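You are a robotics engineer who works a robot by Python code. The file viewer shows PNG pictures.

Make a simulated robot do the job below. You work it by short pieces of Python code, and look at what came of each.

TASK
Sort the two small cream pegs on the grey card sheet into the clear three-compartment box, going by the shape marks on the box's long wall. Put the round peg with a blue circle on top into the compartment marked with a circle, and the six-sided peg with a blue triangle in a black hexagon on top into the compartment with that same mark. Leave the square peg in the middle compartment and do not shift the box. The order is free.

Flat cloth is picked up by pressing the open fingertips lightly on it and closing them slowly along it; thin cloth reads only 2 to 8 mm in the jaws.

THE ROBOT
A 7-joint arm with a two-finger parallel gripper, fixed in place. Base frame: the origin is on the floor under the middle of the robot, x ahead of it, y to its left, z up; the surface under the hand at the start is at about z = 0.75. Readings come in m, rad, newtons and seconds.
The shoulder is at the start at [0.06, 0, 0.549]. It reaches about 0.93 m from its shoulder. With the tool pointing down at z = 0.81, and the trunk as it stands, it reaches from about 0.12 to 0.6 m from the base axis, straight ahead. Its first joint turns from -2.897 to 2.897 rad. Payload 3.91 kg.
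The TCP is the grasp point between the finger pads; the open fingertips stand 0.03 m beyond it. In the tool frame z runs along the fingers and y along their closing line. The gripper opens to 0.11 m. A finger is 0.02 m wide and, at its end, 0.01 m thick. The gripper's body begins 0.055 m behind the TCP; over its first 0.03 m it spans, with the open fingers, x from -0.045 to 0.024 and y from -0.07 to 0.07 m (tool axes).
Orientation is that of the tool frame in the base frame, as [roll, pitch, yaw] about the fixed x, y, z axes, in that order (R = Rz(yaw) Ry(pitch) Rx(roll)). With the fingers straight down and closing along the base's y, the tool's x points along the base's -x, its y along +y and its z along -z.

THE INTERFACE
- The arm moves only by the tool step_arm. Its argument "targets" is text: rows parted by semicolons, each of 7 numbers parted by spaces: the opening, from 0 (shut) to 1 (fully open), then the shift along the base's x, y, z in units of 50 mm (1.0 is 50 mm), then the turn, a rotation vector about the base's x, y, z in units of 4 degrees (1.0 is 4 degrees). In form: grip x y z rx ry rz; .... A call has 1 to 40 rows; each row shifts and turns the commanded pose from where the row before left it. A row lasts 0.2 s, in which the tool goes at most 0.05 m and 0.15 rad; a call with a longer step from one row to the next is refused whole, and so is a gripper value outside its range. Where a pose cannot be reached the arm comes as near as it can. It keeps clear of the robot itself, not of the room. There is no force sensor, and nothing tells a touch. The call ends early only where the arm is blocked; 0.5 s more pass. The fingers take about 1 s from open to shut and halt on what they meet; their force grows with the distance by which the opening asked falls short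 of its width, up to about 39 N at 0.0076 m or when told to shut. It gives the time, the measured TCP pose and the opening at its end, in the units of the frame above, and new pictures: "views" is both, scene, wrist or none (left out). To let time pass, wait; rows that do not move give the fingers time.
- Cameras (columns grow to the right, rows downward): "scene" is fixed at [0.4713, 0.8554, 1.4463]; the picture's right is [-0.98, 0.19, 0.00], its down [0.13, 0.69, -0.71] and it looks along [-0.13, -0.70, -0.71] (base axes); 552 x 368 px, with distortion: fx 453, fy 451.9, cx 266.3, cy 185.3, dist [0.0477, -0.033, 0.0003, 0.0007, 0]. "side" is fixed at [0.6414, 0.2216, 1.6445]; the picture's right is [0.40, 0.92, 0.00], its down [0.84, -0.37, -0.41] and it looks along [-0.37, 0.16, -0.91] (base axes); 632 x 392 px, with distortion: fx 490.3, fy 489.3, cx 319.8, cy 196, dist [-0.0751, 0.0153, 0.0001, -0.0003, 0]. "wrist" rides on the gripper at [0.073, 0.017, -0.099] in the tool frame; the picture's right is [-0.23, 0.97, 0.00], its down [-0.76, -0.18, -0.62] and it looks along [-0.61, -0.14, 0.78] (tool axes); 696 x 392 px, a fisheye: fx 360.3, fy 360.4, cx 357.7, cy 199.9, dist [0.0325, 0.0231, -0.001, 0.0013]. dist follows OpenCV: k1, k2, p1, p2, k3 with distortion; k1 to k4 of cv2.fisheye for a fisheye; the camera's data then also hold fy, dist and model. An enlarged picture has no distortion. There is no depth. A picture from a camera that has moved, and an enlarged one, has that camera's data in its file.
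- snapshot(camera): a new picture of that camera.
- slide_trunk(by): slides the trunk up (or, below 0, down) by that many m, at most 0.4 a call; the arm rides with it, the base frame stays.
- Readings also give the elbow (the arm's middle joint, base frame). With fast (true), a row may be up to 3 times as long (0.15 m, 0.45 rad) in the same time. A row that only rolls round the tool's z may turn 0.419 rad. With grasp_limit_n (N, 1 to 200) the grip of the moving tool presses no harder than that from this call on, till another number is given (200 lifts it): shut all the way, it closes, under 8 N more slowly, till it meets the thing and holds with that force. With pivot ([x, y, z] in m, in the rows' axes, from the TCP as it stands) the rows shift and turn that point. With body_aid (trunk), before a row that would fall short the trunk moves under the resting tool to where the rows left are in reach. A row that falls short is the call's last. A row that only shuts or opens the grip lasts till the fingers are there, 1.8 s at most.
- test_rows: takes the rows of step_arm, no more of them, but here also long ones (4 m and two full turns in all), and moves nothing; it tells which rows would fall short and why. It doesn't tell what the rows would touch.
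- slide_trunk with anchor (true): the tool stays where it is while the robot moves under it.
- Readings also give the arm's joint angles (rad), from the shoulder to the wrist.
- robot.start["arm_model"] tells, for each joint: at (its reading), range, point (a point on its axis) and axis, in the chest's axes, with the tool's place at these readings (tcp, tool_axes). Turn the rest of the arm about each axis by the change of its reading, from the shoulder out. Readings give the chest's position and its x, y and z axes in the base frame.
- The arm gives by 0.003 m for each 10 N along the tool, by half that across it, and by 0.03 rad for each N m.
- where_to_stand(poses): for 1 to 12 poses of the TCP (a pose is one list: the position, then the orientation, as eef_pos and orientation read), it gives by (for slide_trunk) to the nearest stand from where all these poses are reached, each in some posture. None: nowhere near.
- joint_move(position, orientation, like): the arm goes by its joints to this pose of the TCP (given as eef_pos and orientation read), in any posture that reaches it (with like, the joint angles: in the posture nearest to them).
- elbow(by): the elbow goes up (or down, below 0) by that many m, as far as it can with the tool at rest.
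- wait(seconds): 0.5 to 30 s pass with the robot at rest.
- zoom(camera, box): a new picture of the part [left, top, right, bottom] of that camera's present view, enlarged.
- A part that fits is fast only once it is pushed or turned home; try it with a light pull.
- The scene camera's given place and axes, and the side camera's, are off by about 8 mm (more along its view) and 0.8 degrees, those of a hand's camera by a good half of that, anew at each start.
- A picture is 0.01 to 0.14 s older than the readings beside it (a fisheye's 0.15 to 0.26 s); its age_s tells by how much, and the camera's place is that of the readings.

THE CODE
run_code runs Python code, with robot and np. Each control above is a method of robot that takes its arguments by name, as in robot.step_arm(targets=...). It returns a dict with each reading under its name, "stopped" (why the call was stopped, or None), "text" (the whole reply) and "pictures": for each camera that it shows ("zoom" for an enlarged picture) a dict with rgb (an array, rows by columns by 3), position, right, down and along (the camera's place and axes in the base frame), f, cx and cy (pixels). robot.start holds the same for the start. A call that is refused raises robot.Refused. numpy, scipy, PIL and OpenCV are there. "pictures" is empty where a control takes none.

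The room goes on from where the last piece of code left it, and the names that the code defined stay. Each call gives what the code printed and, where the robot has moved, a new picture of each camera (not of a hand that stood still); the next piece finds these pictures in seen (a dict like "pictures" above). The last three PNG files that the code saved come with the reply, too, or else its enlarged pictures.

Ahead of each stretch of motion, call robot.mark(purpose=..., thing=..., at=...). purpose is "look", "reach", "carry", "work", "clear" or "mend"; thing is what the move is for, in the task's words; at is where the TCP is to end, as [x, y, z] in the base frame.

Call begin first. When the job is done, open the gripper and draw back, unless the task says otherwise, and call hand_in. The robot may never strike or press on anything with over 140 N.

Request:
begin()

```text
The code runs in /workdir/runs/start0.
time_s: 0.0
eef_pos: [0.5496, 0.1417, 0.8291]
orientation: [-3.141, -0.002, -3.141]
grip_width: 0.1102
joint angles: [-0.33, 0.48, -0.11, 0.677, 0.056, 1.984, 0.255]
elbow: [0.2558, 0.0647, 0.8618]
trunk travel left (down, up): [-0.104, 0.086]
chest position: [0.0012, 0.0011, 0.5489]
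chest axes: [[1.0, 0.0, -0.0024], [0.0, 1.0, -0.0019], [0.0024, 0.0019, 1.0]]
at 0 s; pictures: scene, wrist, side
```

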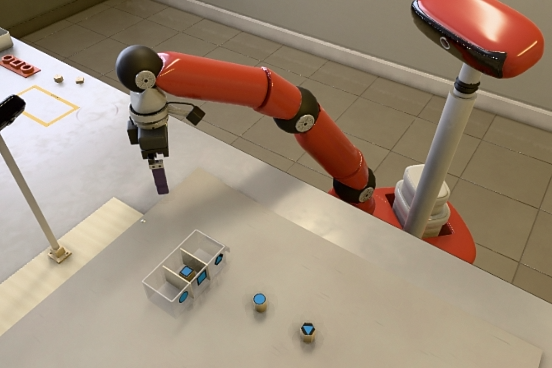

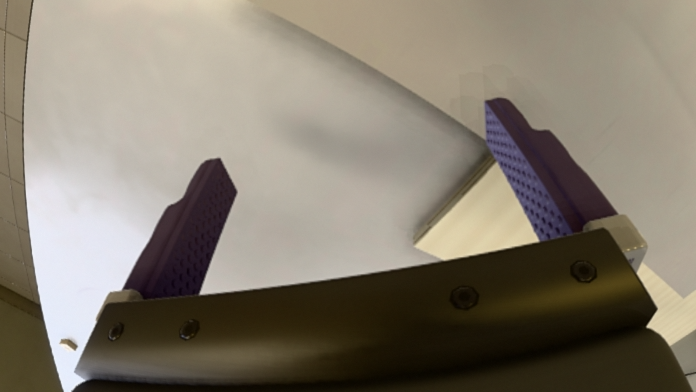

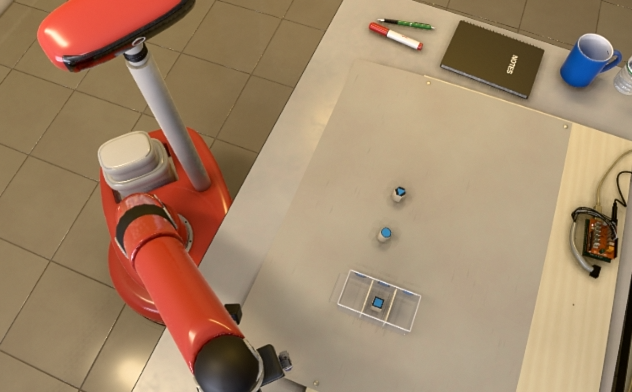

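```python
print(robot.start.keys())
for k,v in robot.start['pictures'].items():
    print(k,{a:b for a,b in v.items() if a!='rgb'})
print(robot.start['arm_model'])
z1=robot.zoom(camera='scene',box=[135,220,245,320])
z2=robot.zoom(camera='side',box=[325,255,430,345])
z3=robot.zoom(camera='scene',box=[235,275,335,355])
for z in (z1,z2,z3):
    print(z['text']); print({a:(b if a!='rgb' else b.shape) for a,b in z['pictures']['zoom'].items()})
```

```text
dict_keys(['stopped', 'text', 'time_s', 'eef_pos', 'orientation', 'grip_width', 'joint angles', 'elbow', 'trunk travel left (down, up)', 'chest position', 'chest axes', 'pictures', 'arm_model'])
scene {'position': array([0.4713, 0.8554, 1.4463]), 'right': array([-0.9822,  0.1876,  0.    ]), 'down': array([ 0.1323,  0.693 , -0.7087]), 'along': array([-0.1329, -0.6962, -0.7055]), 'f': 453.0, 'cx': 266.3, 'cy': 185.3, 'fy': 451.9, 'dist': array([ 0.0477, -0.033 ,  0.0003,  0.0007,  0.    ]), 'model': 'radial', 'age_s': 0.044}
wrist {'position': array([0.477 , 0.1595, 0.9293]), 'right': array([ 2.272e-01,  9.738e-01, -8.000e-04]), 'down': array([ 0.7616, -0.1772,  0.6233]), 'along': array([ 0.6069, -0.1423, -0.7819]), 'f': 360.3, 'cx': 357.7, 'cy': 199.9, 'fy': 360.4, 'dist': array([ 0.0325,  0.0231, -0.001 ,  0.0013]), 'model': 'fisheye', 'age_s': 0.221}
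side {'position': array([0.6414, 0.2216, 1.6445]), 'right': array([0.4001, 0.9165, 0.    ]), 'down': array([ 0.8366, -0.3652, -0.4084]), 'along': array([-0.3743,  0.1634, -0.9128]), 'f': 490.3, 'cx': 319.8, 'cy': 196.0, 'fy': 489.3, 'dist': array([-0.0751,  0.0153,  0.0001, -0.0003,  0.    ]), 'model': 'radial', 'age_s': 0.043}
{'at': [-0.32934, 0.48066, -0.11013, 0.67649, 0.05603, 1.98496, 0.25395], 'range': [[-2.86234, 2.86234], [-1.46608, 2.05949], [-2.56563, 2.56563], [0.03491, 2.56563], [-2.86234, 2.86234], [-2.00713, 2.00713], [-3.00197, 3.00197]], 'point': [[0.0591, -0.0007, -0.1671], [0.0587, -0.0011, 0.0004], [0.1076, 0.0155, 0.1001], [0.2548, 0.0612, 0.3155], [0.3372, 0.0846, 0.3951], [0.5451, 0.1385, 0.4906], [0.5453, 0.1387, 0.4206]], 'axis': [[0.0024, 0.0019, -1.0], [-0.3234, 0.9463, 0.0011], [0.4354, 0.1478, 0.888], [-0.229, 0.9722, -0.0495], [0.8846, 0.2291, 0.4063], [-0.2514, 0.9679, 0.0017], [0.0037, 0.0027, -1.0]], 'slides': [False, False, False, False, False, False, False], 'tcp': [0.5458, 0.139, 0.2856], 'tool_axes': [[-1.0, -0.0002, -0.0037], [-0.0002, 1.0, 0.0027], [0.0037, 0.0027, -1.0]]}
3.73 times; it has an f, cx and cy of its own
{'position': array([0.4713, 0.8554, 1.4463]), 'right': array([-0.9822,  0.1876,  0.    ]), 'down': array([ 0.1323,  0.693 , -0.7087]), 'along': array([-0.1329, -0.6962, -0.7055]), 'f': 1690.4, 'cx': 559.6, 'cy': -129.5, 'age_s': 0.044, 'rgb': (372, 552, 3)}
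4.25 times; it has an f, cx and cy of its own
{'position': array([0.6414, 0.2216, 1.6445]), 'right': array([0.4001, 0.9165, 0.    ]), 'down': array([ 0.8366, -0.3652, -0.4084]), 'along': array([-0.3743,  0.1634, -0.9128]), 'f': 2081.8, 'cx': 68.4, 'cy': -251.5, 'age_s': 0.043, 'rgb': (389, 632, 3)}
4.69 times; it has an f, cx and cy of its own
{'position': array([0.4713, 0.8554, 1.4463]), 'right': array([-0.9822,  0.1876,  0.    ]), 'down': array([ 0.1323,  0.693 , -0.7087]), 'along': array([-0.1329, -0.6962, -0.7055]), 'f': 2123.1, 'cx': 188.7, 'cy': -420.0, 'age_s': 0.044, 'rgb': (372, 552, 3)}
at 0 s; pictures: 002_zoom.png, 003_zoom.png, 004_zoom.png
```

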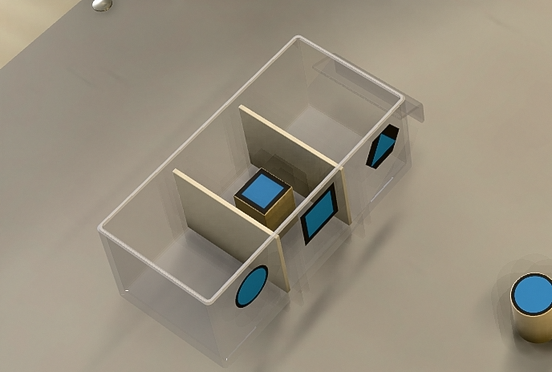

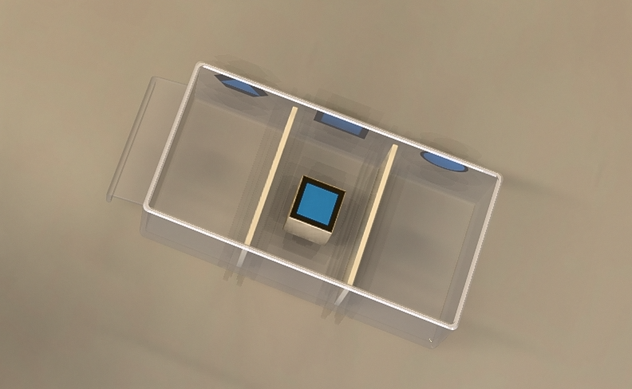

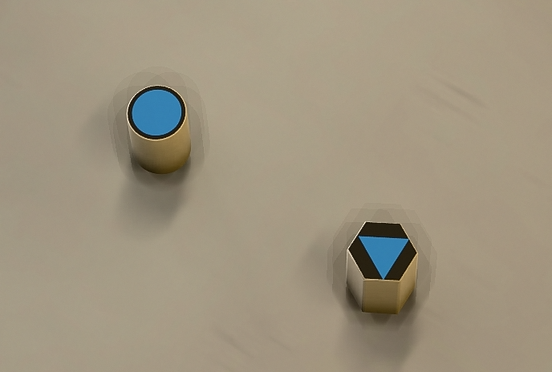

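```python
from PIL import Image
import cv2
Z={}
Z['sb']=z1['pictures']['zoom'];Z['db']=z2['pictures']['zoom'];Z['sp']=z3['pictures']['zoom']
Z['dp']=robot.zoom(camera='side',box=[355,178,430,250])['pictures']['zoom']
def save(p,name,s=2):
    im=Image.fromarray(p['rgb']); im=im.resize((im.width*s,im.height*s),Image.LANCZOS); im.save(name)
save(Z['sb'],'a.png');save(Z['db'],'b.png');save(Z['dp'],'c.png')
print({a:(b if a!='rgb' else b.shape) for a,b in Z['dp'].items()})
```

```text
{'position': array([0.6414, 0.2216, 1.6445]), 'right': array([0.4001, 0.9165, 0.    ]), 'down': array([ 0.8366, -0.3652, -0.4084]), 'along': array([-0.3743,  0.1634, -0.9128]), 'f': 2635.2, 'cx': -76.2, 'cy': 97.0, 'age_s': 0.043, 'rgb': (389, 632, 3)}
at 0 s; pictures: a.png, b.png, c.png
```

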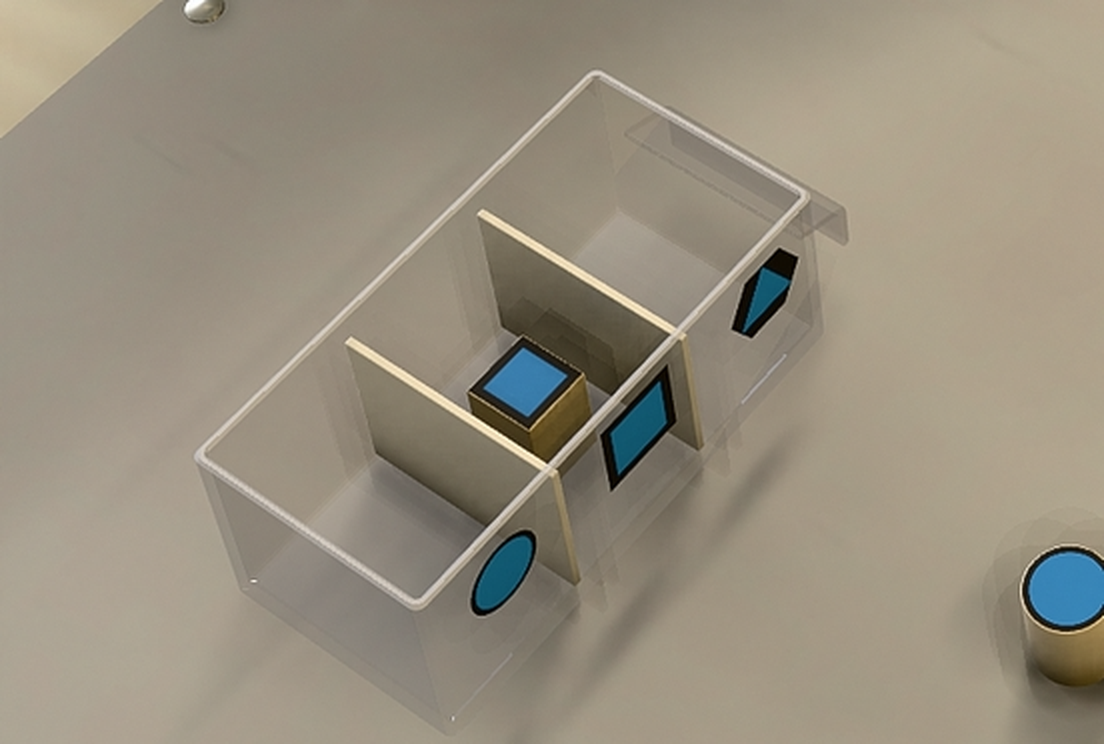

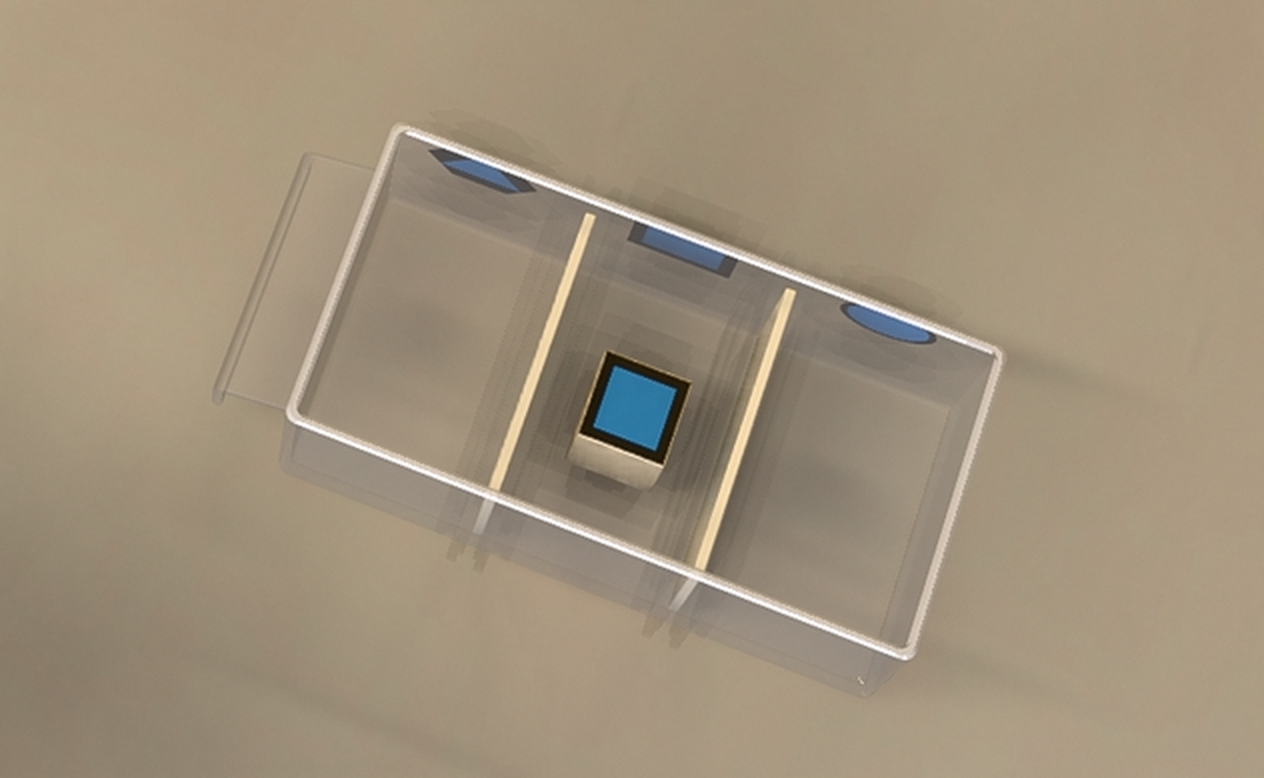

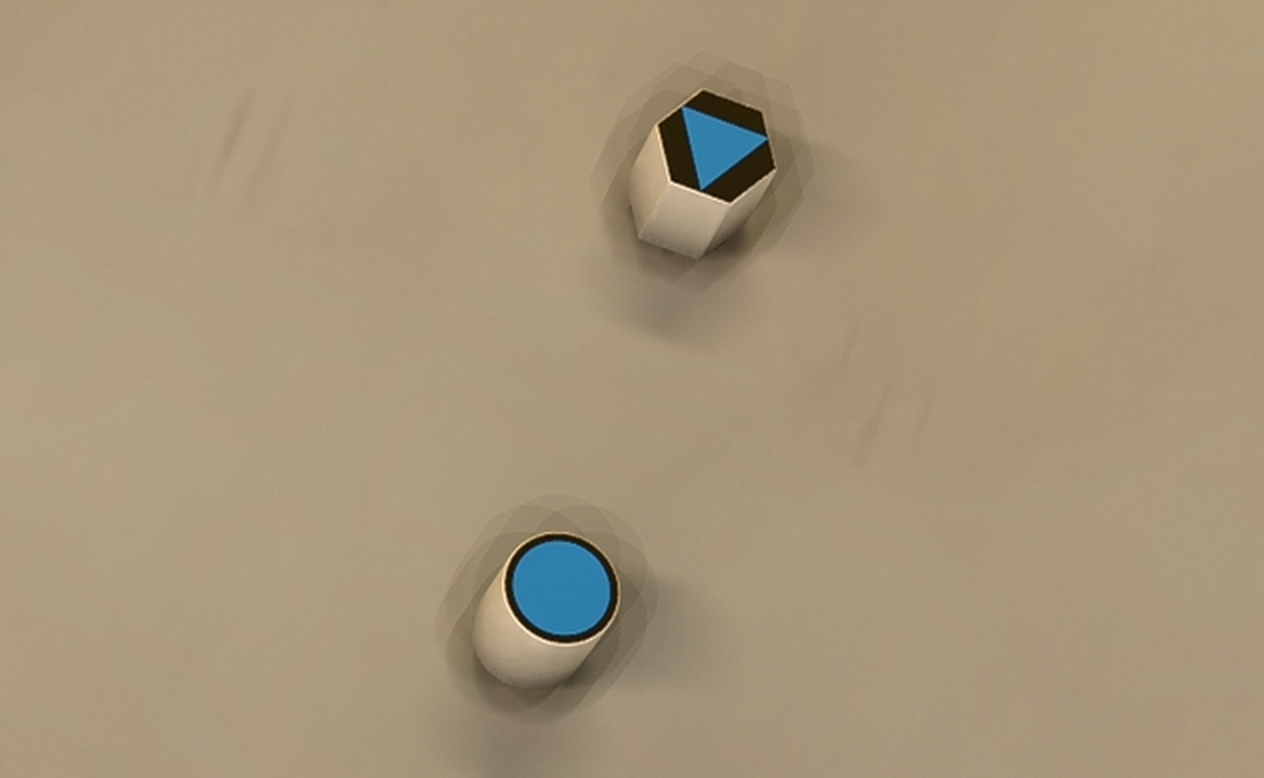

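```python
def ray(p,u,v):
    d=np.array(p['along'])+np.array(p['right'])*(u-p['cx'])/p['f']+np.array(p['down'])*(v-p['cy'])/p['f']
    return np.array(p['position']),d/np.linalg.norm(d)
def tri(rs):
    A=np.zeros((3,3));b=np.zeros(3)
    for o,d in rs:
        M=np.eye(3)-np.outer(d,d);A+=M;b+=M@o
    x=np.linalg.solve(A,b)
    return x,[np.linalg.norm(np.cross(x-o,d)) for o,d in rs]
def h(x,y): return ((x+.5)/2-.5,(y+.5)/2-.5)
def onz(r,z):
    o,d=r;return o+d*(z-o[2])/d[2]
np.set_printoptions(precision=4,suppress=True)
pts={
'rim hex/mark':(('sb',h(806,195)),('db',h(401,127))),
'rim hex/far':(('sb',h(596,73)),('db',h(291,414))),
'rim circ/mark':(('sb',h(418,605)),('db',h(1001,354))),
'rim circ/far':(('sb',h(200,457)),('db',h(910,656))),
'sq top':(('sb',h(527,381)),('db',h(636,408))),
'div hex mark':(('sb',h(686,337)),('db',h(590,215))),
'div circ mark':(('sb',h(556,473)),('db',h(790,291))),
'bot circ far':(('sb',h(243,590)),('db',h(868,696))),
'round top':(('sp',(156.5,111.5)),('dp',h(562,588))),
'hex top':(('sp',(382,251)),('dp',h(717,146))),
}
P={}
for k,(a,b) in pts.items():
    x,e=tri([ray(Z[a[0]],*a[1]),ray(Z[b[0]],*b[1])]);P[k]=x;print(k,x,np.array(e))
Z['sp2']=robot.zoom(camera='scene',box=[245,285,325,350])['pictures']['zoom']
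save(Z['sp2'],'a.png')
print({a:(b if a!='rgb' else b.shape) for a,b in Z['sp2'].items()})
Z['sh']=robot.zoom(camera='scene',box=[110,120,210,240])['pictures']['zoom']
save(Z['sh'],'b.png')
Z['dh']=robot.zoom(camera='side',box=[210,295,340,392])['pictures']['zoom']
save(Z['dh'],'c.png')
```

```text
rim hex/mark [0.4518 0.3636 0.8122] [0.0004 0.0004]
rim hex/far [0.4969 0.3186 0.8137] [0.0008 0.0008]
rim circ/mark [0.5441 0.4549 0.8112] [0.0024 0.0024]
rim circ/far [0.5892 0.4101 0.8129] [0.0024 0.0024]
sq top [0.5203 0.3869 0.7891] [0.0014 0.0014]
div hex mark [0.483  0.3928 0.8046] [0.001 0.001]
div circ mark [0.5141 0.4233 0.8045] [0.0017 0.0017]
bot circ far [0.5895 0.4106 0.7591] [0.0025 0.0025]
round top [0.4066 0.4597 0.782 ] [0.0008 0.0008]
hex top [0.3409 0.5245 0.7783] [0.0006 0.0006]
{'position': array([0.4713, 0.8554, 1.4463]), 'right': array([-0.9822,  0.1876,  0.    ]), 'down': array([ 0.1323,  0.693 , -0.7087]), 'along': array([-0.1329, -0.6962, -0.7055]), 'f': 2614.1, 'cx': 168.5, 'cy': -574.8, 'age_s': 0.044, 'rgb': (372, 552, 3)}
at 0 s; pictures: a.png, b.png, c.png
```

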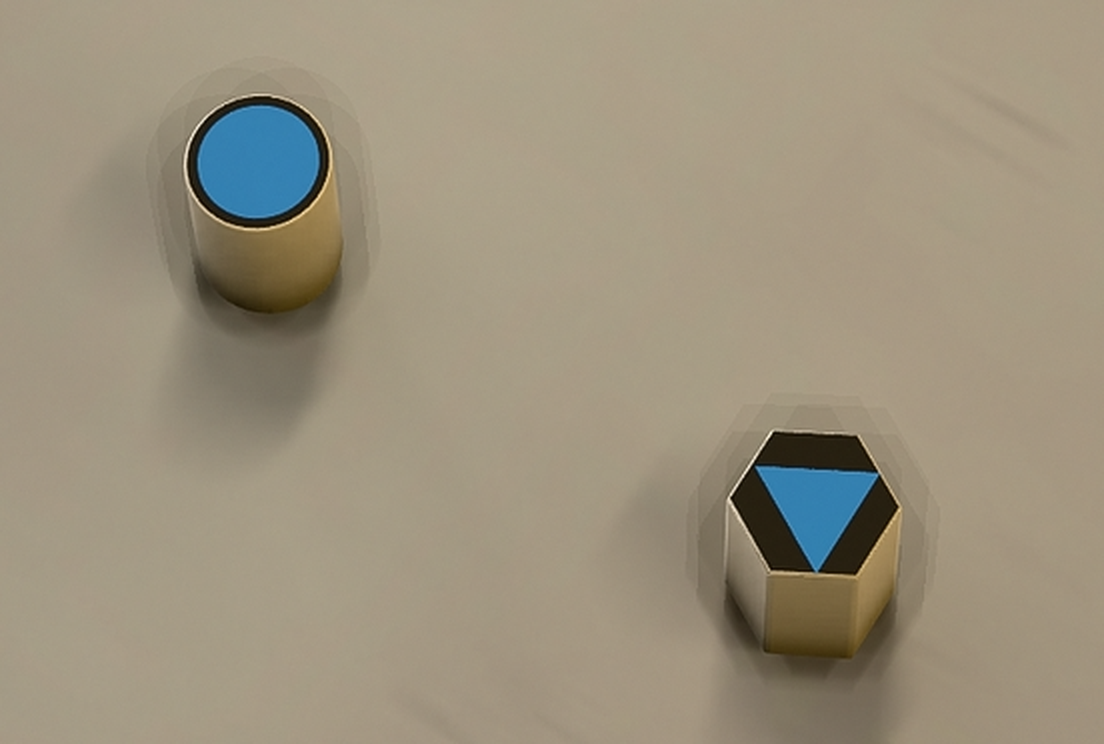

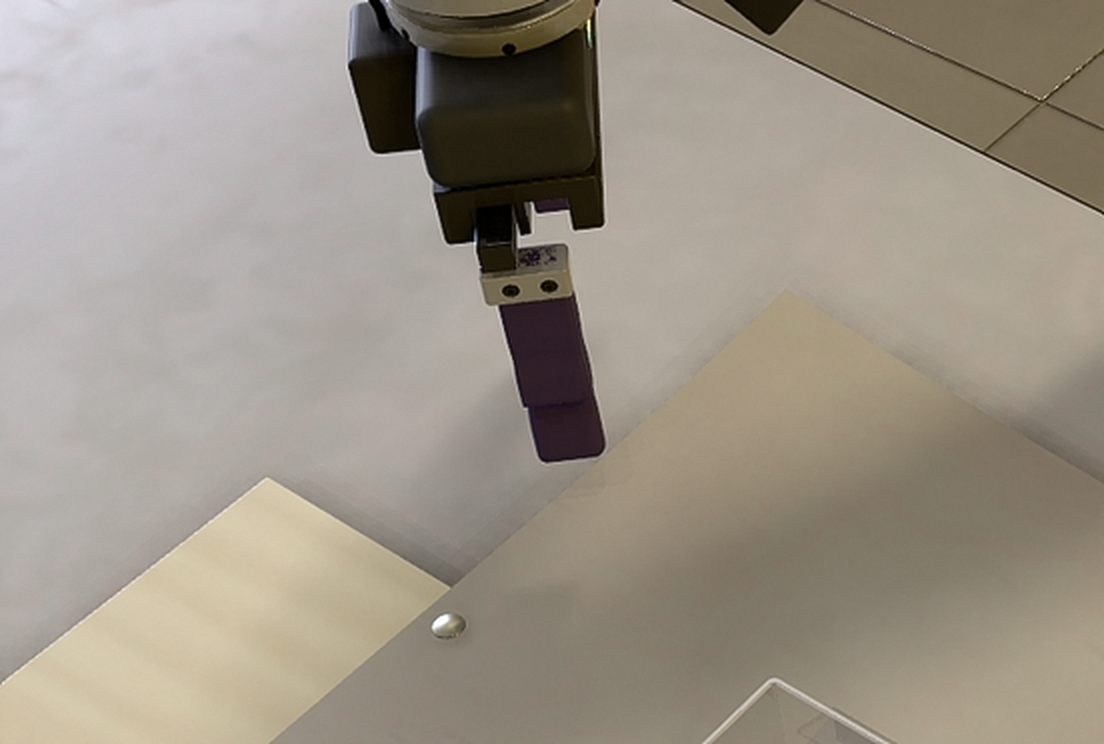

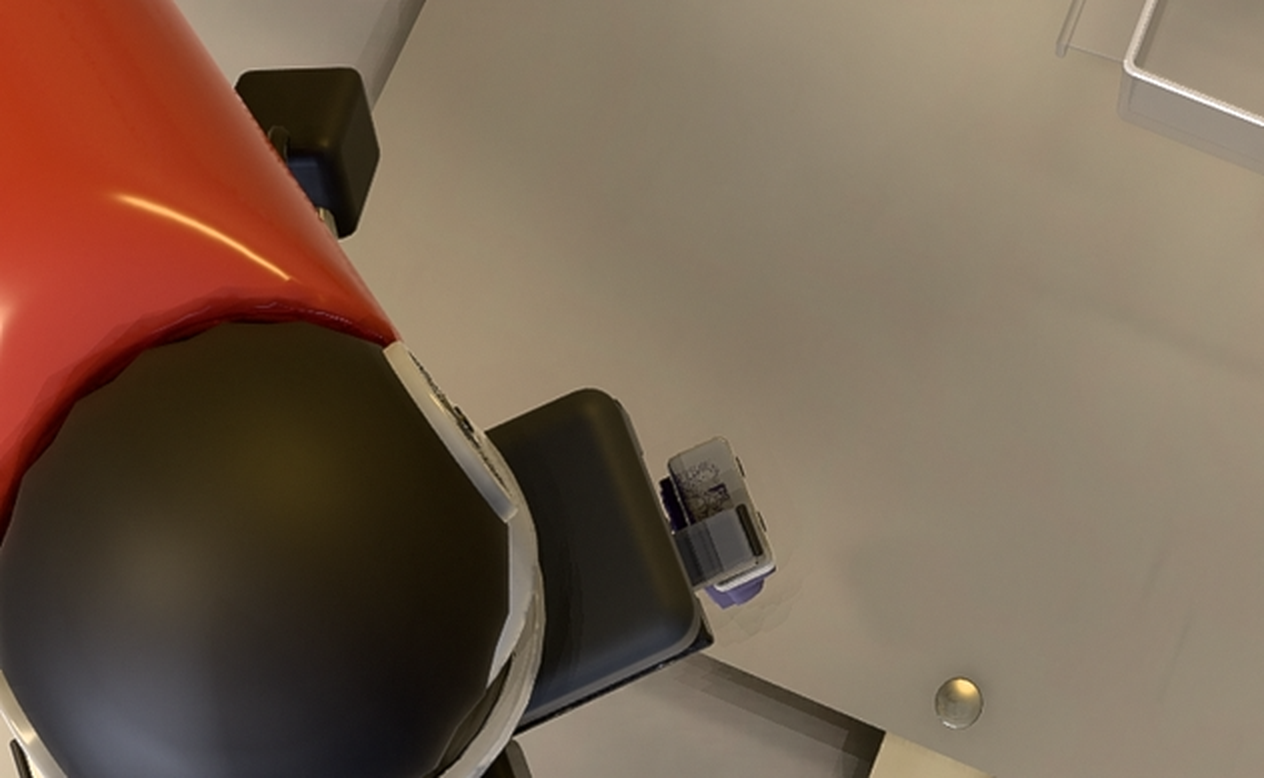

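```python
hs=[(773,431),(857,435),(901,506),(857,575),(768,572),(727,499)]
hd=[(671,183),(657,124),(702,89),(763,111),(777,168),(731,204)]
for nm,pp,k in (('scene',hs,'sp2'),('side',hd,'dp')):
    V=np.array([onz(ray(Z[k],*h(*q)),0.7783) for q in pp]);c=V.mean(0)
    print(nm,c,[(round(np.degrees(np.arctan2(*(v-c)[1::-1])),1),round(np.linalg.norm(v-c),4)) for v in V])
# heights
for a,b in (((857,575),(852,657)),((768,572),(764,652))):
    t=onz(ray(Z['sp2'],*h(*a)),0.7783)
    o,d=ray(Z['sp2'],*h(*b)); s=((t-o)[:2]@d[:2])/(d[:2]@d[:2]); print('hex bottom',o+s*d,t)
for a,b in (((671,183),(639,236)),((731,204),(698,259))):
    t=onz(ray(Z['dp'],*h(*a)),0.7783)
    o,d=ray(Z['dp'],*h(*b)); s=((t-o)[:2]@d[:2])/(d[:2]@d[:2]); print('hex bottom',o+s*d,t)
print('round dia',np.linalg.norm(onz(ray(Z['sp2'],*h(184,162)),0.782)-onz(ray(Z['sp2'],*h(332,160)),0.782)))
t=onz(ray(Z['sp2'],*h(256,229)),0.782);o,d=ray(Z['sp2'],*h(270,313)); s=((t-o)[:2]@d[:2])/(d[:2]@d[:2]); print('round bottom',o+s*d,t)
from scipy.spatial.transform import Rotation as R
def ori(yaw): return [np.pi,0,np.radians(yaw)-np.pi]
for p in ([0.551,0.417,0.80],[0.551,0.417,0.87],[0.49,0.356,0.8],[0.49,0.356,0.87],[0.407,0.46,0.79],[0.341,0.5245,0.79]):
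    print(p,robot.where_to_stand(poses=[p+ori(45)])['text'])
print(robot.where_to_stand(poses=[p+ori(45) for p in ([0.551,0.417,0.80],[0.551,0.417,0.87],[0.49,0.356,0.8],[0.49,0.356,0.87],[0.407,0.46,0.79],[0.341,0.5245,0.79])]))
```

```text
scene [0.3415 0.5246 0.7783] [(np.float64(-75.8), np.float64(0.0118)), (np.float64(-134.2), np.float64(0.0121)), (np.float64(166.7), np.float64(0.012)), (np.float64(105.3), np.float64(0.0118)), (np.float64(45.1), np.float64(0.0123)), (np.float64(-13.3), np.float64(0.0119))]
side [0.3403 0.5244 0.7783] [(np.float64(-73.9), np.float64(0.0114)), (np.float64(-136.5), np.float64(0.0114)), (np.float64(165.9), np.float64(0.0116)), (np.float64(105.0), np.float64(0.0113)), (np.float64(44.3), np.float64(0.0114)), (np.float64(-14.7), np.float64(0.0115))]
hex bottom [0.3375 0.5364 0.7547] [0.3384 0.536  0.7783]
hex bottom [0.3494 0.5336 0.7552] [0.3502 0.5333 0.7783]
hex bottom [0.3418 0.5118 0.7526] [0.3435 0.5135 0.7783]
hex bottom [0.35   0.52   0.7516] [0.3515 0.5215 0.7783]
round dia 0.02129260441020946
round bottom [0.408  0.4712 0.7585] [0.4097 0.4709 0.782 ]
[0.551, 0.417, 0.8] by: None
[0.551, 0.417, 0.87] by: None
[0.49, 0.356, 0.8] by: None
[0.49, 0.356, 0.87] by: None
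[0.407, 0.46, 0.79] by: None
[0.341, 0.5245, 0.79] by: None
{'stopped': None, 'text': 'by: None', 'by': None, 'pictures': {}}
at 0 s; pictures: scene, wrist, side
```

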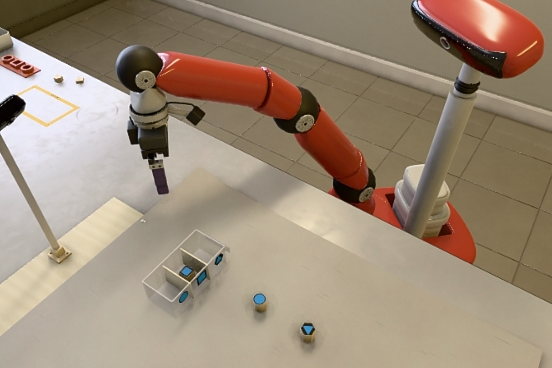

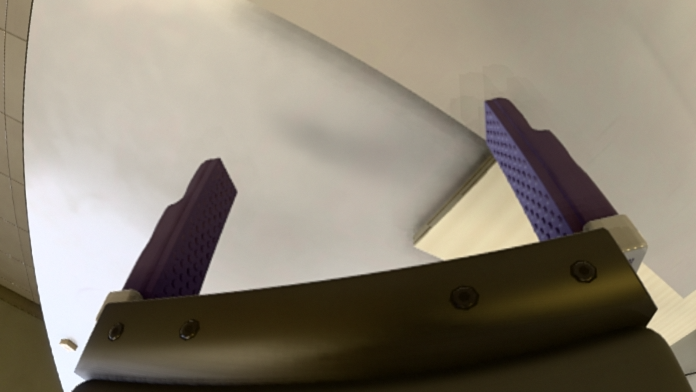

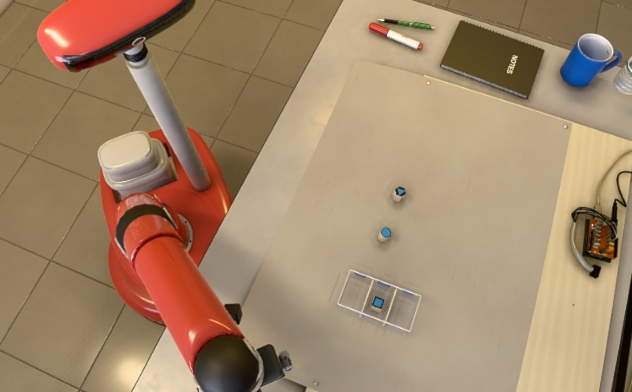

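```python
am=robot.start['arm_model']
q0=np.array(am['at']);rng=np.array(am['range']);PT=np.array(am['point']);AX=np.array(am['axis']);AX/=np.linalg.norm(AX,axis=1)[:,None]
tcp0=np.array(am['tcp']);T0=np.array(am['tool_axes']).T
CH=np.array(robot.start['chest position']);CA=np.array(robot.start['chest axes']).T
def fk(q,dz=0):
    Rm=np.eye(3);t=np.zeros(3)
    for i in range(7):
        Ri=R.from_rotvec(AX[i]*(q[i]-q0[i])).as_matrix()
        t=t+Rm@(PT[i]-Ri@PT[i]);Rm=Rm@Ri
    return CH+np.array([0,0,dz])+CA@(Rm@tcp0+t),CA@Rm@T0
print(fk(q0))
from scipy.optimize import least_squares
def Rt(yaw,lean=0,ldir=None):
    # tool down, yawed; lean: finger tips point outward (toward ldir) by lean degrees
    if ldir is None: ldir=yaw
    Rm=R.from_euler('xyz',ori(yaw))
    ax=np.array([np.sin(np.radians(ldir)),-np.cos(np.radians(ldir)),0])
    return (R.from_rotvec(ax*np.radians(lean))*Rm).as_matrix()
def ik(p,Rm,dz,qi=None):
    qi=q0 if qi is None else qi
    def f(q):
        a,b=fk(q,dz);return np.r_[a-p,0.3*R.from_matrix(b@Rm.T).as_rotvec(),0.0005*(q-qi)]
    s=least_squares(f,np.clip(qi,rng[:,0]+1e-3,rng[:,1]-1e-3),bounds=(rng[:,0],rng[:,1]))
    return s.x,np.linalg.norm(s.fun[:3]),np.linalg.norm(s.fun[3:6])/0.3
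print(Rt(45,20))
for p in ([0.551,0.417,0.80],[0.551,0.417,0.86],[0.49,0.356,0.8],[0.49,0.356,0.86],[0.407,0.46,0.79],[0.341,0.5245,0.79]):
  for dz in (0,0.08):
    for lean in (0,5,10,15,20):
        q,e,r=ik(np.array(p),Rt(45,lean),dz)
        print(p,dz,lean,q.round(2),round(e,4),round(r,3))
```

```text
(array([0.5477, 0.1406, 0.8329]), array([[-1.    , -0.0002,  0.0013],
       [-0.0002,  1.    ,  0.0008],
       [-0.0013,  0.0008, -1.    ]]))
[[-0.6645 -0.7071  0.2418]
 [-0.6645  0.7071  0.2418]
 [-0.342   0.     -0.9397]]
[0.551, 0.417, 0.8] 0 0 [-0.77  0.85 -0.53  0.21  0.47  2.01 -0.14] 0.0487 0.096
[0.551, 0.417, 0.8] 0 5 [-0.78  0.85 -0.63  0.21  0.56  1.96 -0.14] 0.0369 0.075
[0.551, 0.417, 0.8] 0 10 [-0.76  0.84 -0.49  0.21  0.45  1.89 -0.13] 0.025 0.052
[0.551, 0.417, 0.8] 0 15 [-0.74  0.82 -0.36  0.21  0.35  1.83 -0.12] 0.0131 0.028
[0.551, 0.417, 0.8] 0 20 [-0.7   0.81 -0.05  0.21  0.08  1.77 -0.09] 0.0012 0.003
[0.551, 0.417, 0.8] 0.08 0 [-0.75  0.95 -0.42  0.21  0.37  1.97 -0.13] 0.0161 0.032
[0.551, 0.417, 0.8] 0.08 5 [-0.72  0.93 -0.17  0.21  0.16  1.91 -0.1 ] 0.0044 0.009
[0.551, 0.417, 0.8] 0.08 10 [-0.69  0.76  0.03  0.55 -0.01  1.66 -0.08] 0.0 0.0
[0.551, 0.417, 0.8] 0.08 15 [-0.67  0.65  0.07  0.76 -0.02  1.47 -0.07] 0.0 0.0
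[0.551, 0.417, 0.8] 0.08 20 [-0.65  0.57  0.09  0.91 -0.03  1.31 -0.07] 0.0 0.0
[0.551, 0.417, 0.86] 0 0 [-0.72  0.77 -0.12  0.21  0.11  2.01 -0.1 ] 0.0762 0.149
[0.551, 0.417, 0.86] 0 5 [-0.79  0.79 -0.68  0.21  0.6   1.97 -0.15] 0.0643 0.129
[0.551, 0.417, 0.86] 0 10 [-0.77  0.77 -0.59  0.21  0.53  1.91 -0.14] 0.0522 0.108
[0.551, 0.417, 0.86] 0 15 [-0.77  0.76 -0.55  0.21  0.51  1.85 -0.13] 0.0401 0.085
[0.551, 0.417, 0.86] 0 20 [-0.76  0.75 -0.47  0.21  0.45  1.79 -0.12] 0.0281 0.061
[0.551, 0.417, 0.86] 0.08 0 [-0.77  0.88 -0.58  0.21  0.51  2.   -0.14] 0.0401 0.079
[0.551, 0.417, 0.86] 0.08 5 [-0.77  0.87 -0.56  0.21  0.5   1.95 -0.14] 0.0283 0.057
[0.551, 0.417, 0.86] 0.08 10 [-0.75  0.86 -0.4   0.21  0.37  1.88 -0.12] 0.0165 0.034
[0.551, 0.417, 0.86] 0.08 15 [-0.72  0.84 -0.17  0.21  0.18  1.82 -0.1 ] 0.0046 0.01
[0.551, 0.417, 0.86] 0.08 20 [-0.68  0.67  0.04  0.55  0.    1.57 -0.08] 0.0 0.0
[0.49, 0.356, 0.8] 0 0 [-0.69  0.66 -0.    0.47  0.    2.01 -0.09] 0.002 0.005
[0.49, 0.356, 0.8] 0 5 [-0.67  0.56  0.06  0.65 -0.02  1.85 -0.08] 0.0 0.0
[0.49, 0.356, 0.8] 0 10 [-0.64  0.47  0.09  0.81 -0.03  1.69 -0.08] 0.0 0.0
[0.49, 0.356, 0.8] 0 15 [-0.62  0.39  0.11  0.94 -0.02  1.55 -0.08] 0.0 0.0
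[0.49, 0.356, 0.8] 0 20 [-0.6   0.33  0.12  1.06 -0.01  1.41 -0.08] 0.0 0.0
[0.49, 0.356, 0.8] 0.08 0 [-0.64  0.52  0.1   0.97 -0.05  1.66 -0.07] 0.0 0.0
[0.49, 0.356, 0.8] 0.08 5 [-0.62  0.45  0.11  1.07 -0.04  1.53 -0.07] 0.0 0.0
[0.49, 0.356, 0.8] 0.08 10 [-0.6   0.39  0.13  1.17 -0.04  1.41 -0.07] 0.0 0.0
[0.49, 0.356, 0.8] 0.08 15 [-0.59  0.34  0.13  1.27 -0.03  1.28 -0.07] 0.0 0.0
[0.49, 0.356, 0.8] 0.08 20 [-0.57  0.29  0.14  1.35 -0.01  1.16 -0.08] 0.0 0.0
[0.49, 0.356, 0.86] 0 0 [-0.69  0.59 -0.    0.46  0.    2.01 -0.09] 0.0302 0.077
[0.49, 0.356, 0.86] 0 5 [-0.69  0.62  0.01  0.38  0.    2.01 -0.09] 0.0183 0.044
[0.49, 0.356, 0.86] 0 10 [-0.68  0.65  0.02  0.29  0.01  2.01 -0.09] 0.0065 0.014
[0.49, 0.356, 0.86] 0 15 [-0.67  0.55  0.03  0.48  0.01  1.85 -0.09] 0.0 0.0
[0.49, 0.356, 0.86] 0 20 [-0.64  0.43  0.08  0.71 -0.01  1.65 -0.08] 0.0 0.0
[0.49, 0.356, 0.86] 0.08 0 [-0.67  0.61  0.05  0.63 -0.03  1.91 -0.08] 0.0 0.0
[0.49, 0.356, 0.86] 0.08 5 [-0.65  0.51  0.08  0.79 -0.03  1.75 -0.07] 0.0 0.0
[0.49, 0.356, 0.86] 0.08 10 [-0.63  0.44  0.1   0.92 -0.03  1.61 -0.07] 0.0 0.0
[0.49, 0.356, 0.86] 0.08 15 [-0.61  0.37  0.12  1.04 -0.02  1.47 -0.07] 0.0 0.0
[0.49, 0.356, 0.86] 0.08 20 [-0.59  0.31  0.13  1.15 -0.01  1.34 -0.08] 0.0 0.0
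[0.407, 0.46, 0.79] 0 0 [-0.93  0.72 -0.    0.4   0.    2.01  0.14] 0.0057 0.014
[0.407, 0.46, 0.79] 0 5 [-0.92  0.64  0.04  0.54 -0.04  1.88  0.15] 0.0 0.0
[0.407, 0.46, 0.79] 0 10 [-0.89  0.53  0.09  0.74 -0.08  1.7   0.16] 0.0 0.0
[0.407, 0.46, 0.79] 0 15 [-0.87  0.45  0.13  0.89 -0.1   1.55  0.18] 0.0 0.0
[0.407, 0.46, 0.79] 0 20 [-0.85  0.38  0.16  1.01 -0.13  1.41  0.2 ] 0.0 0.0
[0.407, 0.46, 0.79] 0.08 0 [-0.87  0.58  0.11  0.89 -0.06  1.67  0.17] 0.0 0.0
[0.407, 0.46, 0.79] 0.08 5 [-0.85  0.51  0.14  1.01 -0.08  1.54  0.18] 0.0 0.0
[0.407, 0.46, 0.79] 0.08 10 [-0.84  0.45  0.16  1.12 -0.1   1.41  0.2 ] 0.0 0.0
[0.407, 0.46, 0.79] 0.08 15 [-0.82  0.39  0.17  1.21 -0.12  1.28  0.21] 0.0 0.0
[0.407, 0.46, 0.79] 0.08 20 [-0.81  0.34  0.19  1.31 -0.14  1.16  0.23] 0.0 0.0
[0.341, 0.5245, 0.79] 0 0 [-1.08  0.76 -0.    0.34  0.    2.01  0.29] 0.0153 0.035
[0.341, 0.5245, 0.79] 0 5 [-1.1   0.79 -0.05  0.25  0.01  2.01  0.28] 0.0041 0.008
[0.341, 0.5245, 0.79] 0 10 [-1.09  0.65  0.03  0.53 -0.08  1.8   0.3 ] 0.0 0.0
[0.341, 0.5245, 0.79] 0 15 [-1.07  0.54  0.09  0.73 -0.14  1.62  0.33] 0.0 0.0
[0.341, 0.5245, 0.79] 0 20 [-1.05  0.46  0.14  0.88 -0.19  1.47  0.36] 0.0 0.0
[0.341, 0.5245, 0.79] 0.08 0 [-1.04  0.66  0.09  0.74 -0.06  1.74  0.32] 0.0 0.0
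[0.341, 0.5245, 0.79] 0.08 5 [-1.03  0.59  0.12  0.88 -0.1   1.59  0.34] 0.0 0.0
[0.341, 0.5245, 0.79] 0.08 10 [-1.02  0.52  0.15  1.   -0.13  1.46  0.36] 0.0 0.0
[0.341, 0.5245, 0.79] 0.08 15 [-1.    0.46  0.17  1.11 -0.17  1.33  0.38] 0.0 0.0
[0.341, 0.5245, 0.79] 0.08 20 [-0.99  0.41  0.19  1.21 -0.21  1.21  0.41] 0.0 0.0
at 0 s; pictures: none, as the robot has not moved
```

```python
def eul(Rm): return list(R.from_matrix(Rm).as_euler('xyz'))
print(robot.where_to_stand(poses=[list(robot.start['eef_pos'])+list(robot.start['orientation'])])['text'])
cur_p=np.array(robot.start['eef_pos']);cur_R=R.from_euler('xyz',robot.start['orientation']).as_matrix()
def row(g,dp,rv): return ' '.join('%.4f'%x for x in [g,*(np.array(dp)/0.05),*(np.degrees(rv)/4)])
for p in ([0.551,0.417,0.79],[0.551,0.417,0.86],[0.49,0.356,0.79],[0.49,0.356,0.86],[0.407,0.46,0.79],[0.341,0.5245,0.79]):
    for lean in (0,10,15,20,25):
        Rm=Rt(45,lean)
        print(p,lean,robot.where_to_stand(poses=[p+[float(a) for a in eul(Rm)]])['text'],'|',robot.test_rows(targets=row(1,np.array(p)-cur_p,R.from_matrix(Rm@cur_R.T).as_rotvec()))['text'])
```

```text
by: None
[0.551, 0.417, 0.79] 0 by: None | would fall short: row 1 (row 1: joint 6 at its end (1 is at the shoulder); short by 0.209 m and 0.593 rad; no clear posture reaches the last pose from here; with body_aid the robot looks for a place from which the rows are in reach)
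[0.551, 0.417, 0.79] 10 by: None | would fall short: row 1 (row 1: joint 6 at its end (1 is at the shoulder); short by 0.101 m and 0.279 rad; the last pose is in reach with the trunk moved by 0.05 m; with body_aid the robot looks for a place from which the rows are in reach)
[0.551, 0.417, 0.79] 15 by: None | would fall short: row 1 (row 1: the arm is stretched; short by 0.056 m and 0.157 rad; the last pose is in reach with the trunk moved by 0.05 m; with body_aid the robot looks for a place from which the rows are in reach)
[0.551, 0.417, 0.79] 20 by: None | every row is in reach
[0.551, 0.417, 0.79] 25 by: None | every row is in reach
[0.551, 0.417, 0.86] 0 by: None | would fall short: row 1 (row 1: joint 6 at its end (1 is at the shoulder); short by 0.254 m and 0.716 rad; no clear posture reaches the last pose from here; with body_aid the robot looks for a place from which the rows are in reach)
[0.551, 0.417, 0.86] 10 by: None | would fall short: row 1 (row 1: joint 6 at its end (1 is at the shoulder); short by 0.22 m and 0.646 rad; no clear posture reaches the last pose from here; with body_aid the robot looks for a place from which the rows are in reach)
[0.551, 0.417, 0.86] 15 by: None | would fall short: row 1 (row 1: joint 6 at its end (1 is at the shoulder); short by 0.184 m and 0.559 rad; no clear posture reaches the last pose from here; with body_aid the robot looks for a place from which the rows are in reach)
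[0.551, 0.417, 0.86] 20 by: None | would fall short: row 1 (row 1: joint 6 at its end (1 is at the shoulder); short by 0.141 m and 0.419 rad; no clear posture reaches the last pose from here; it does with the tool turned by [0.367, -0.367, 0.0] rad about the base axes; with body_aid the robot looks for a place from which the rows are in reach)
[0.551, 0.417, 0.86] 25 by: None | would fall short: row 1 (row 1: the arm is stretched; short by 0.1 m and 0.314 rad; the last pose is in reach with the trunk moved by 0.05 m; with body_aid the robot looks for a place from which the rows are in reach)
[0.49, 0.356, 0.79] 0 by: None | every row is in reach
[0.49, 0.356, 0.79] 10 by: 0.0 | every row is in reach
[0.49, 0.356, 0.79] 15 by: 0.0 | every row is in reach
[0.49, 0.356, 0.79] 20 by: 0.0 | every row is in reach
[0.49, 0.356, 0.79] 25 by: 0.0 | every row is in reach
[0.49, 0.356, 0.86] 0 by: None | would fall short: row 1 (row 1: joint 6 at its end (1 is at the shoulder); short by 0.185 m and 0.646 rad; no clear posture reaches the last pose from here; it does with the tool turned by [0.367, -0.367, 0.0] rad about the base axes; with body_aid the robot looks for a place from which the rows are in reach)
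[0.49, 0.356, 0.86] 10 by: None | would fall short: row 1 (row 1: joint 6 at its end (1 is at the shoulder); short by 0.039 m and 0.14 rad; the last pose is in reach with the trunk moved by 0.05 m; with body_aid the robot looks for a place from which the rows are in reach)
[0.49, 0.356, 0.86] 15 by: None | every row is in reach
[0.49, 0.356, 0.86] 20 by: None | every row is in reach
[0.49, 0.356, 0.86] 25 by: 0.0 | every row is in reach
[0.407, 0.46, 0.79] 0 by: None | would fall short: row 1 (row 1: joint 6 at its end (1 is at the shoulder); short by 0.023 m and 0.052 rad; the last pose is in reach with the trunk moved by 0.05 m; with body_aid the robot looks for a place from which the rows are in reach)
[0.407, 0.46, 0.79] 10 by: None | every row is in reach
[0.407, 0.46, 0.79] 15 by: 0.0 | every row is in reach
[0.407, 0.46, 0.79] 20 by: 0.0 | every row is in reach
[0.407, 0.46, 0.79] 25 by: 0.0 | every row is in reach
[0.341, 0.5245, 0.79] 0 by: None | would fall short: row 1 (row 1: joint 6 at its end (1 is at the shoulder); short by 0.07 m and 0.122 rad; the last pose is in reach with the trunk moved by 0.05 m; with body_aid the robot looks for a place from which the rows are in reach)
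[0.341, 0.5245, 0.79] 10 by: None | every row is in reach
[0.341, 0.5245, 0.79] 15 by: None | every row is in reach
[0.341, 0.5245, 0.79] 20 by: 0.0 | every row is in reach
[0.341, 0.5245, 0.79] 25 by: 0.0 | every row is in reach
at 0 s; pictures: scene, wrist, side
```

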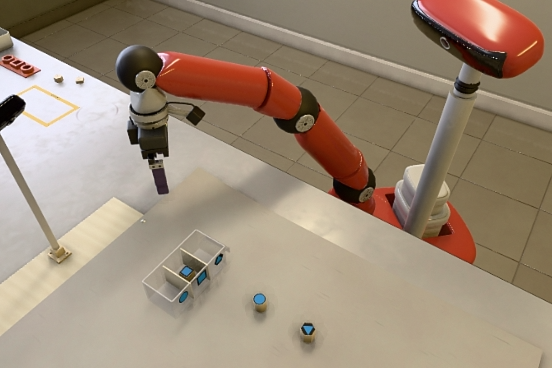

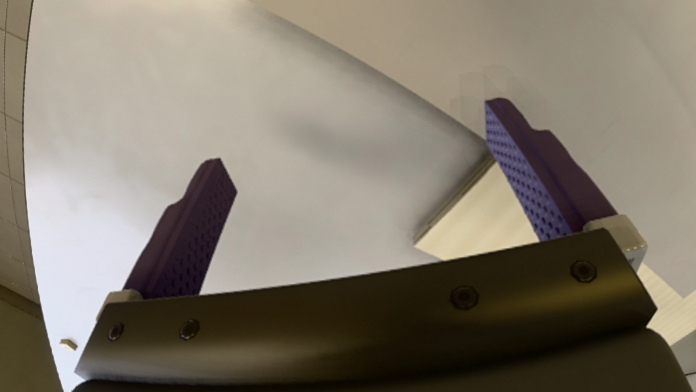

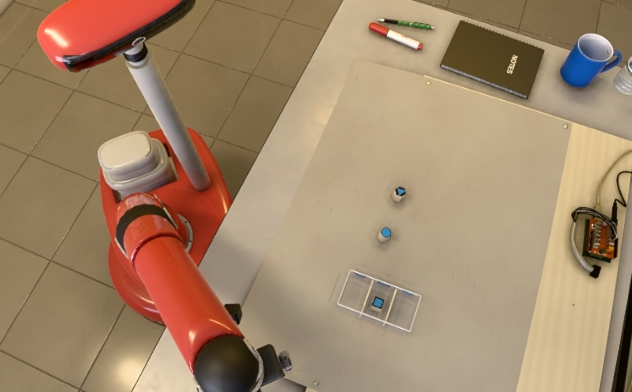

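```python
LOG=[]
def keep(tag,r,zooms=()):
    LOG.append(dict(tag=tag,p=np.array(r['eef_pos']),R=R.from_euler('xyz',r['orientation']).as_matrix(),w=r['grip_width'],pics=r.get('pictures',{})))
keep('start',robot.start)
Z['w0']=robot.zoom(camera='wrist',box=[150,60,570,300])['pictures']['zoom']
robot.mark(purpose='reach',thing='six-sided peg',at=[0.341,0.5245,0.79])
r=robot.slide_trunk(by=0.085)
print(r['text'])
save(Z['w0'],'a.png')
```

```text
time_s: 1.6
eef_pos: [0.5501, 0.1425, 0.9156]
orientation: [-3.141, -0.004, -3.141]
grip_width: 0.1102
joint angles: [-0.332, 0.48, -0.113, 0.681, 0.056, 1.984, 0.253]
elbow: [0.253, 0.0647, 0.9499]
trunk travel left (down, up): [-0.189, 0.001]
chest position: [0.0008, 0.0021, 0.634]
chest axes: [[1.0, 0.0, -0.0025], [0.0, 1.0, -0.002], [0.0025, 0.002, 1.0]]
at 2 s; pictures: scene, wrist, side, a.png
```

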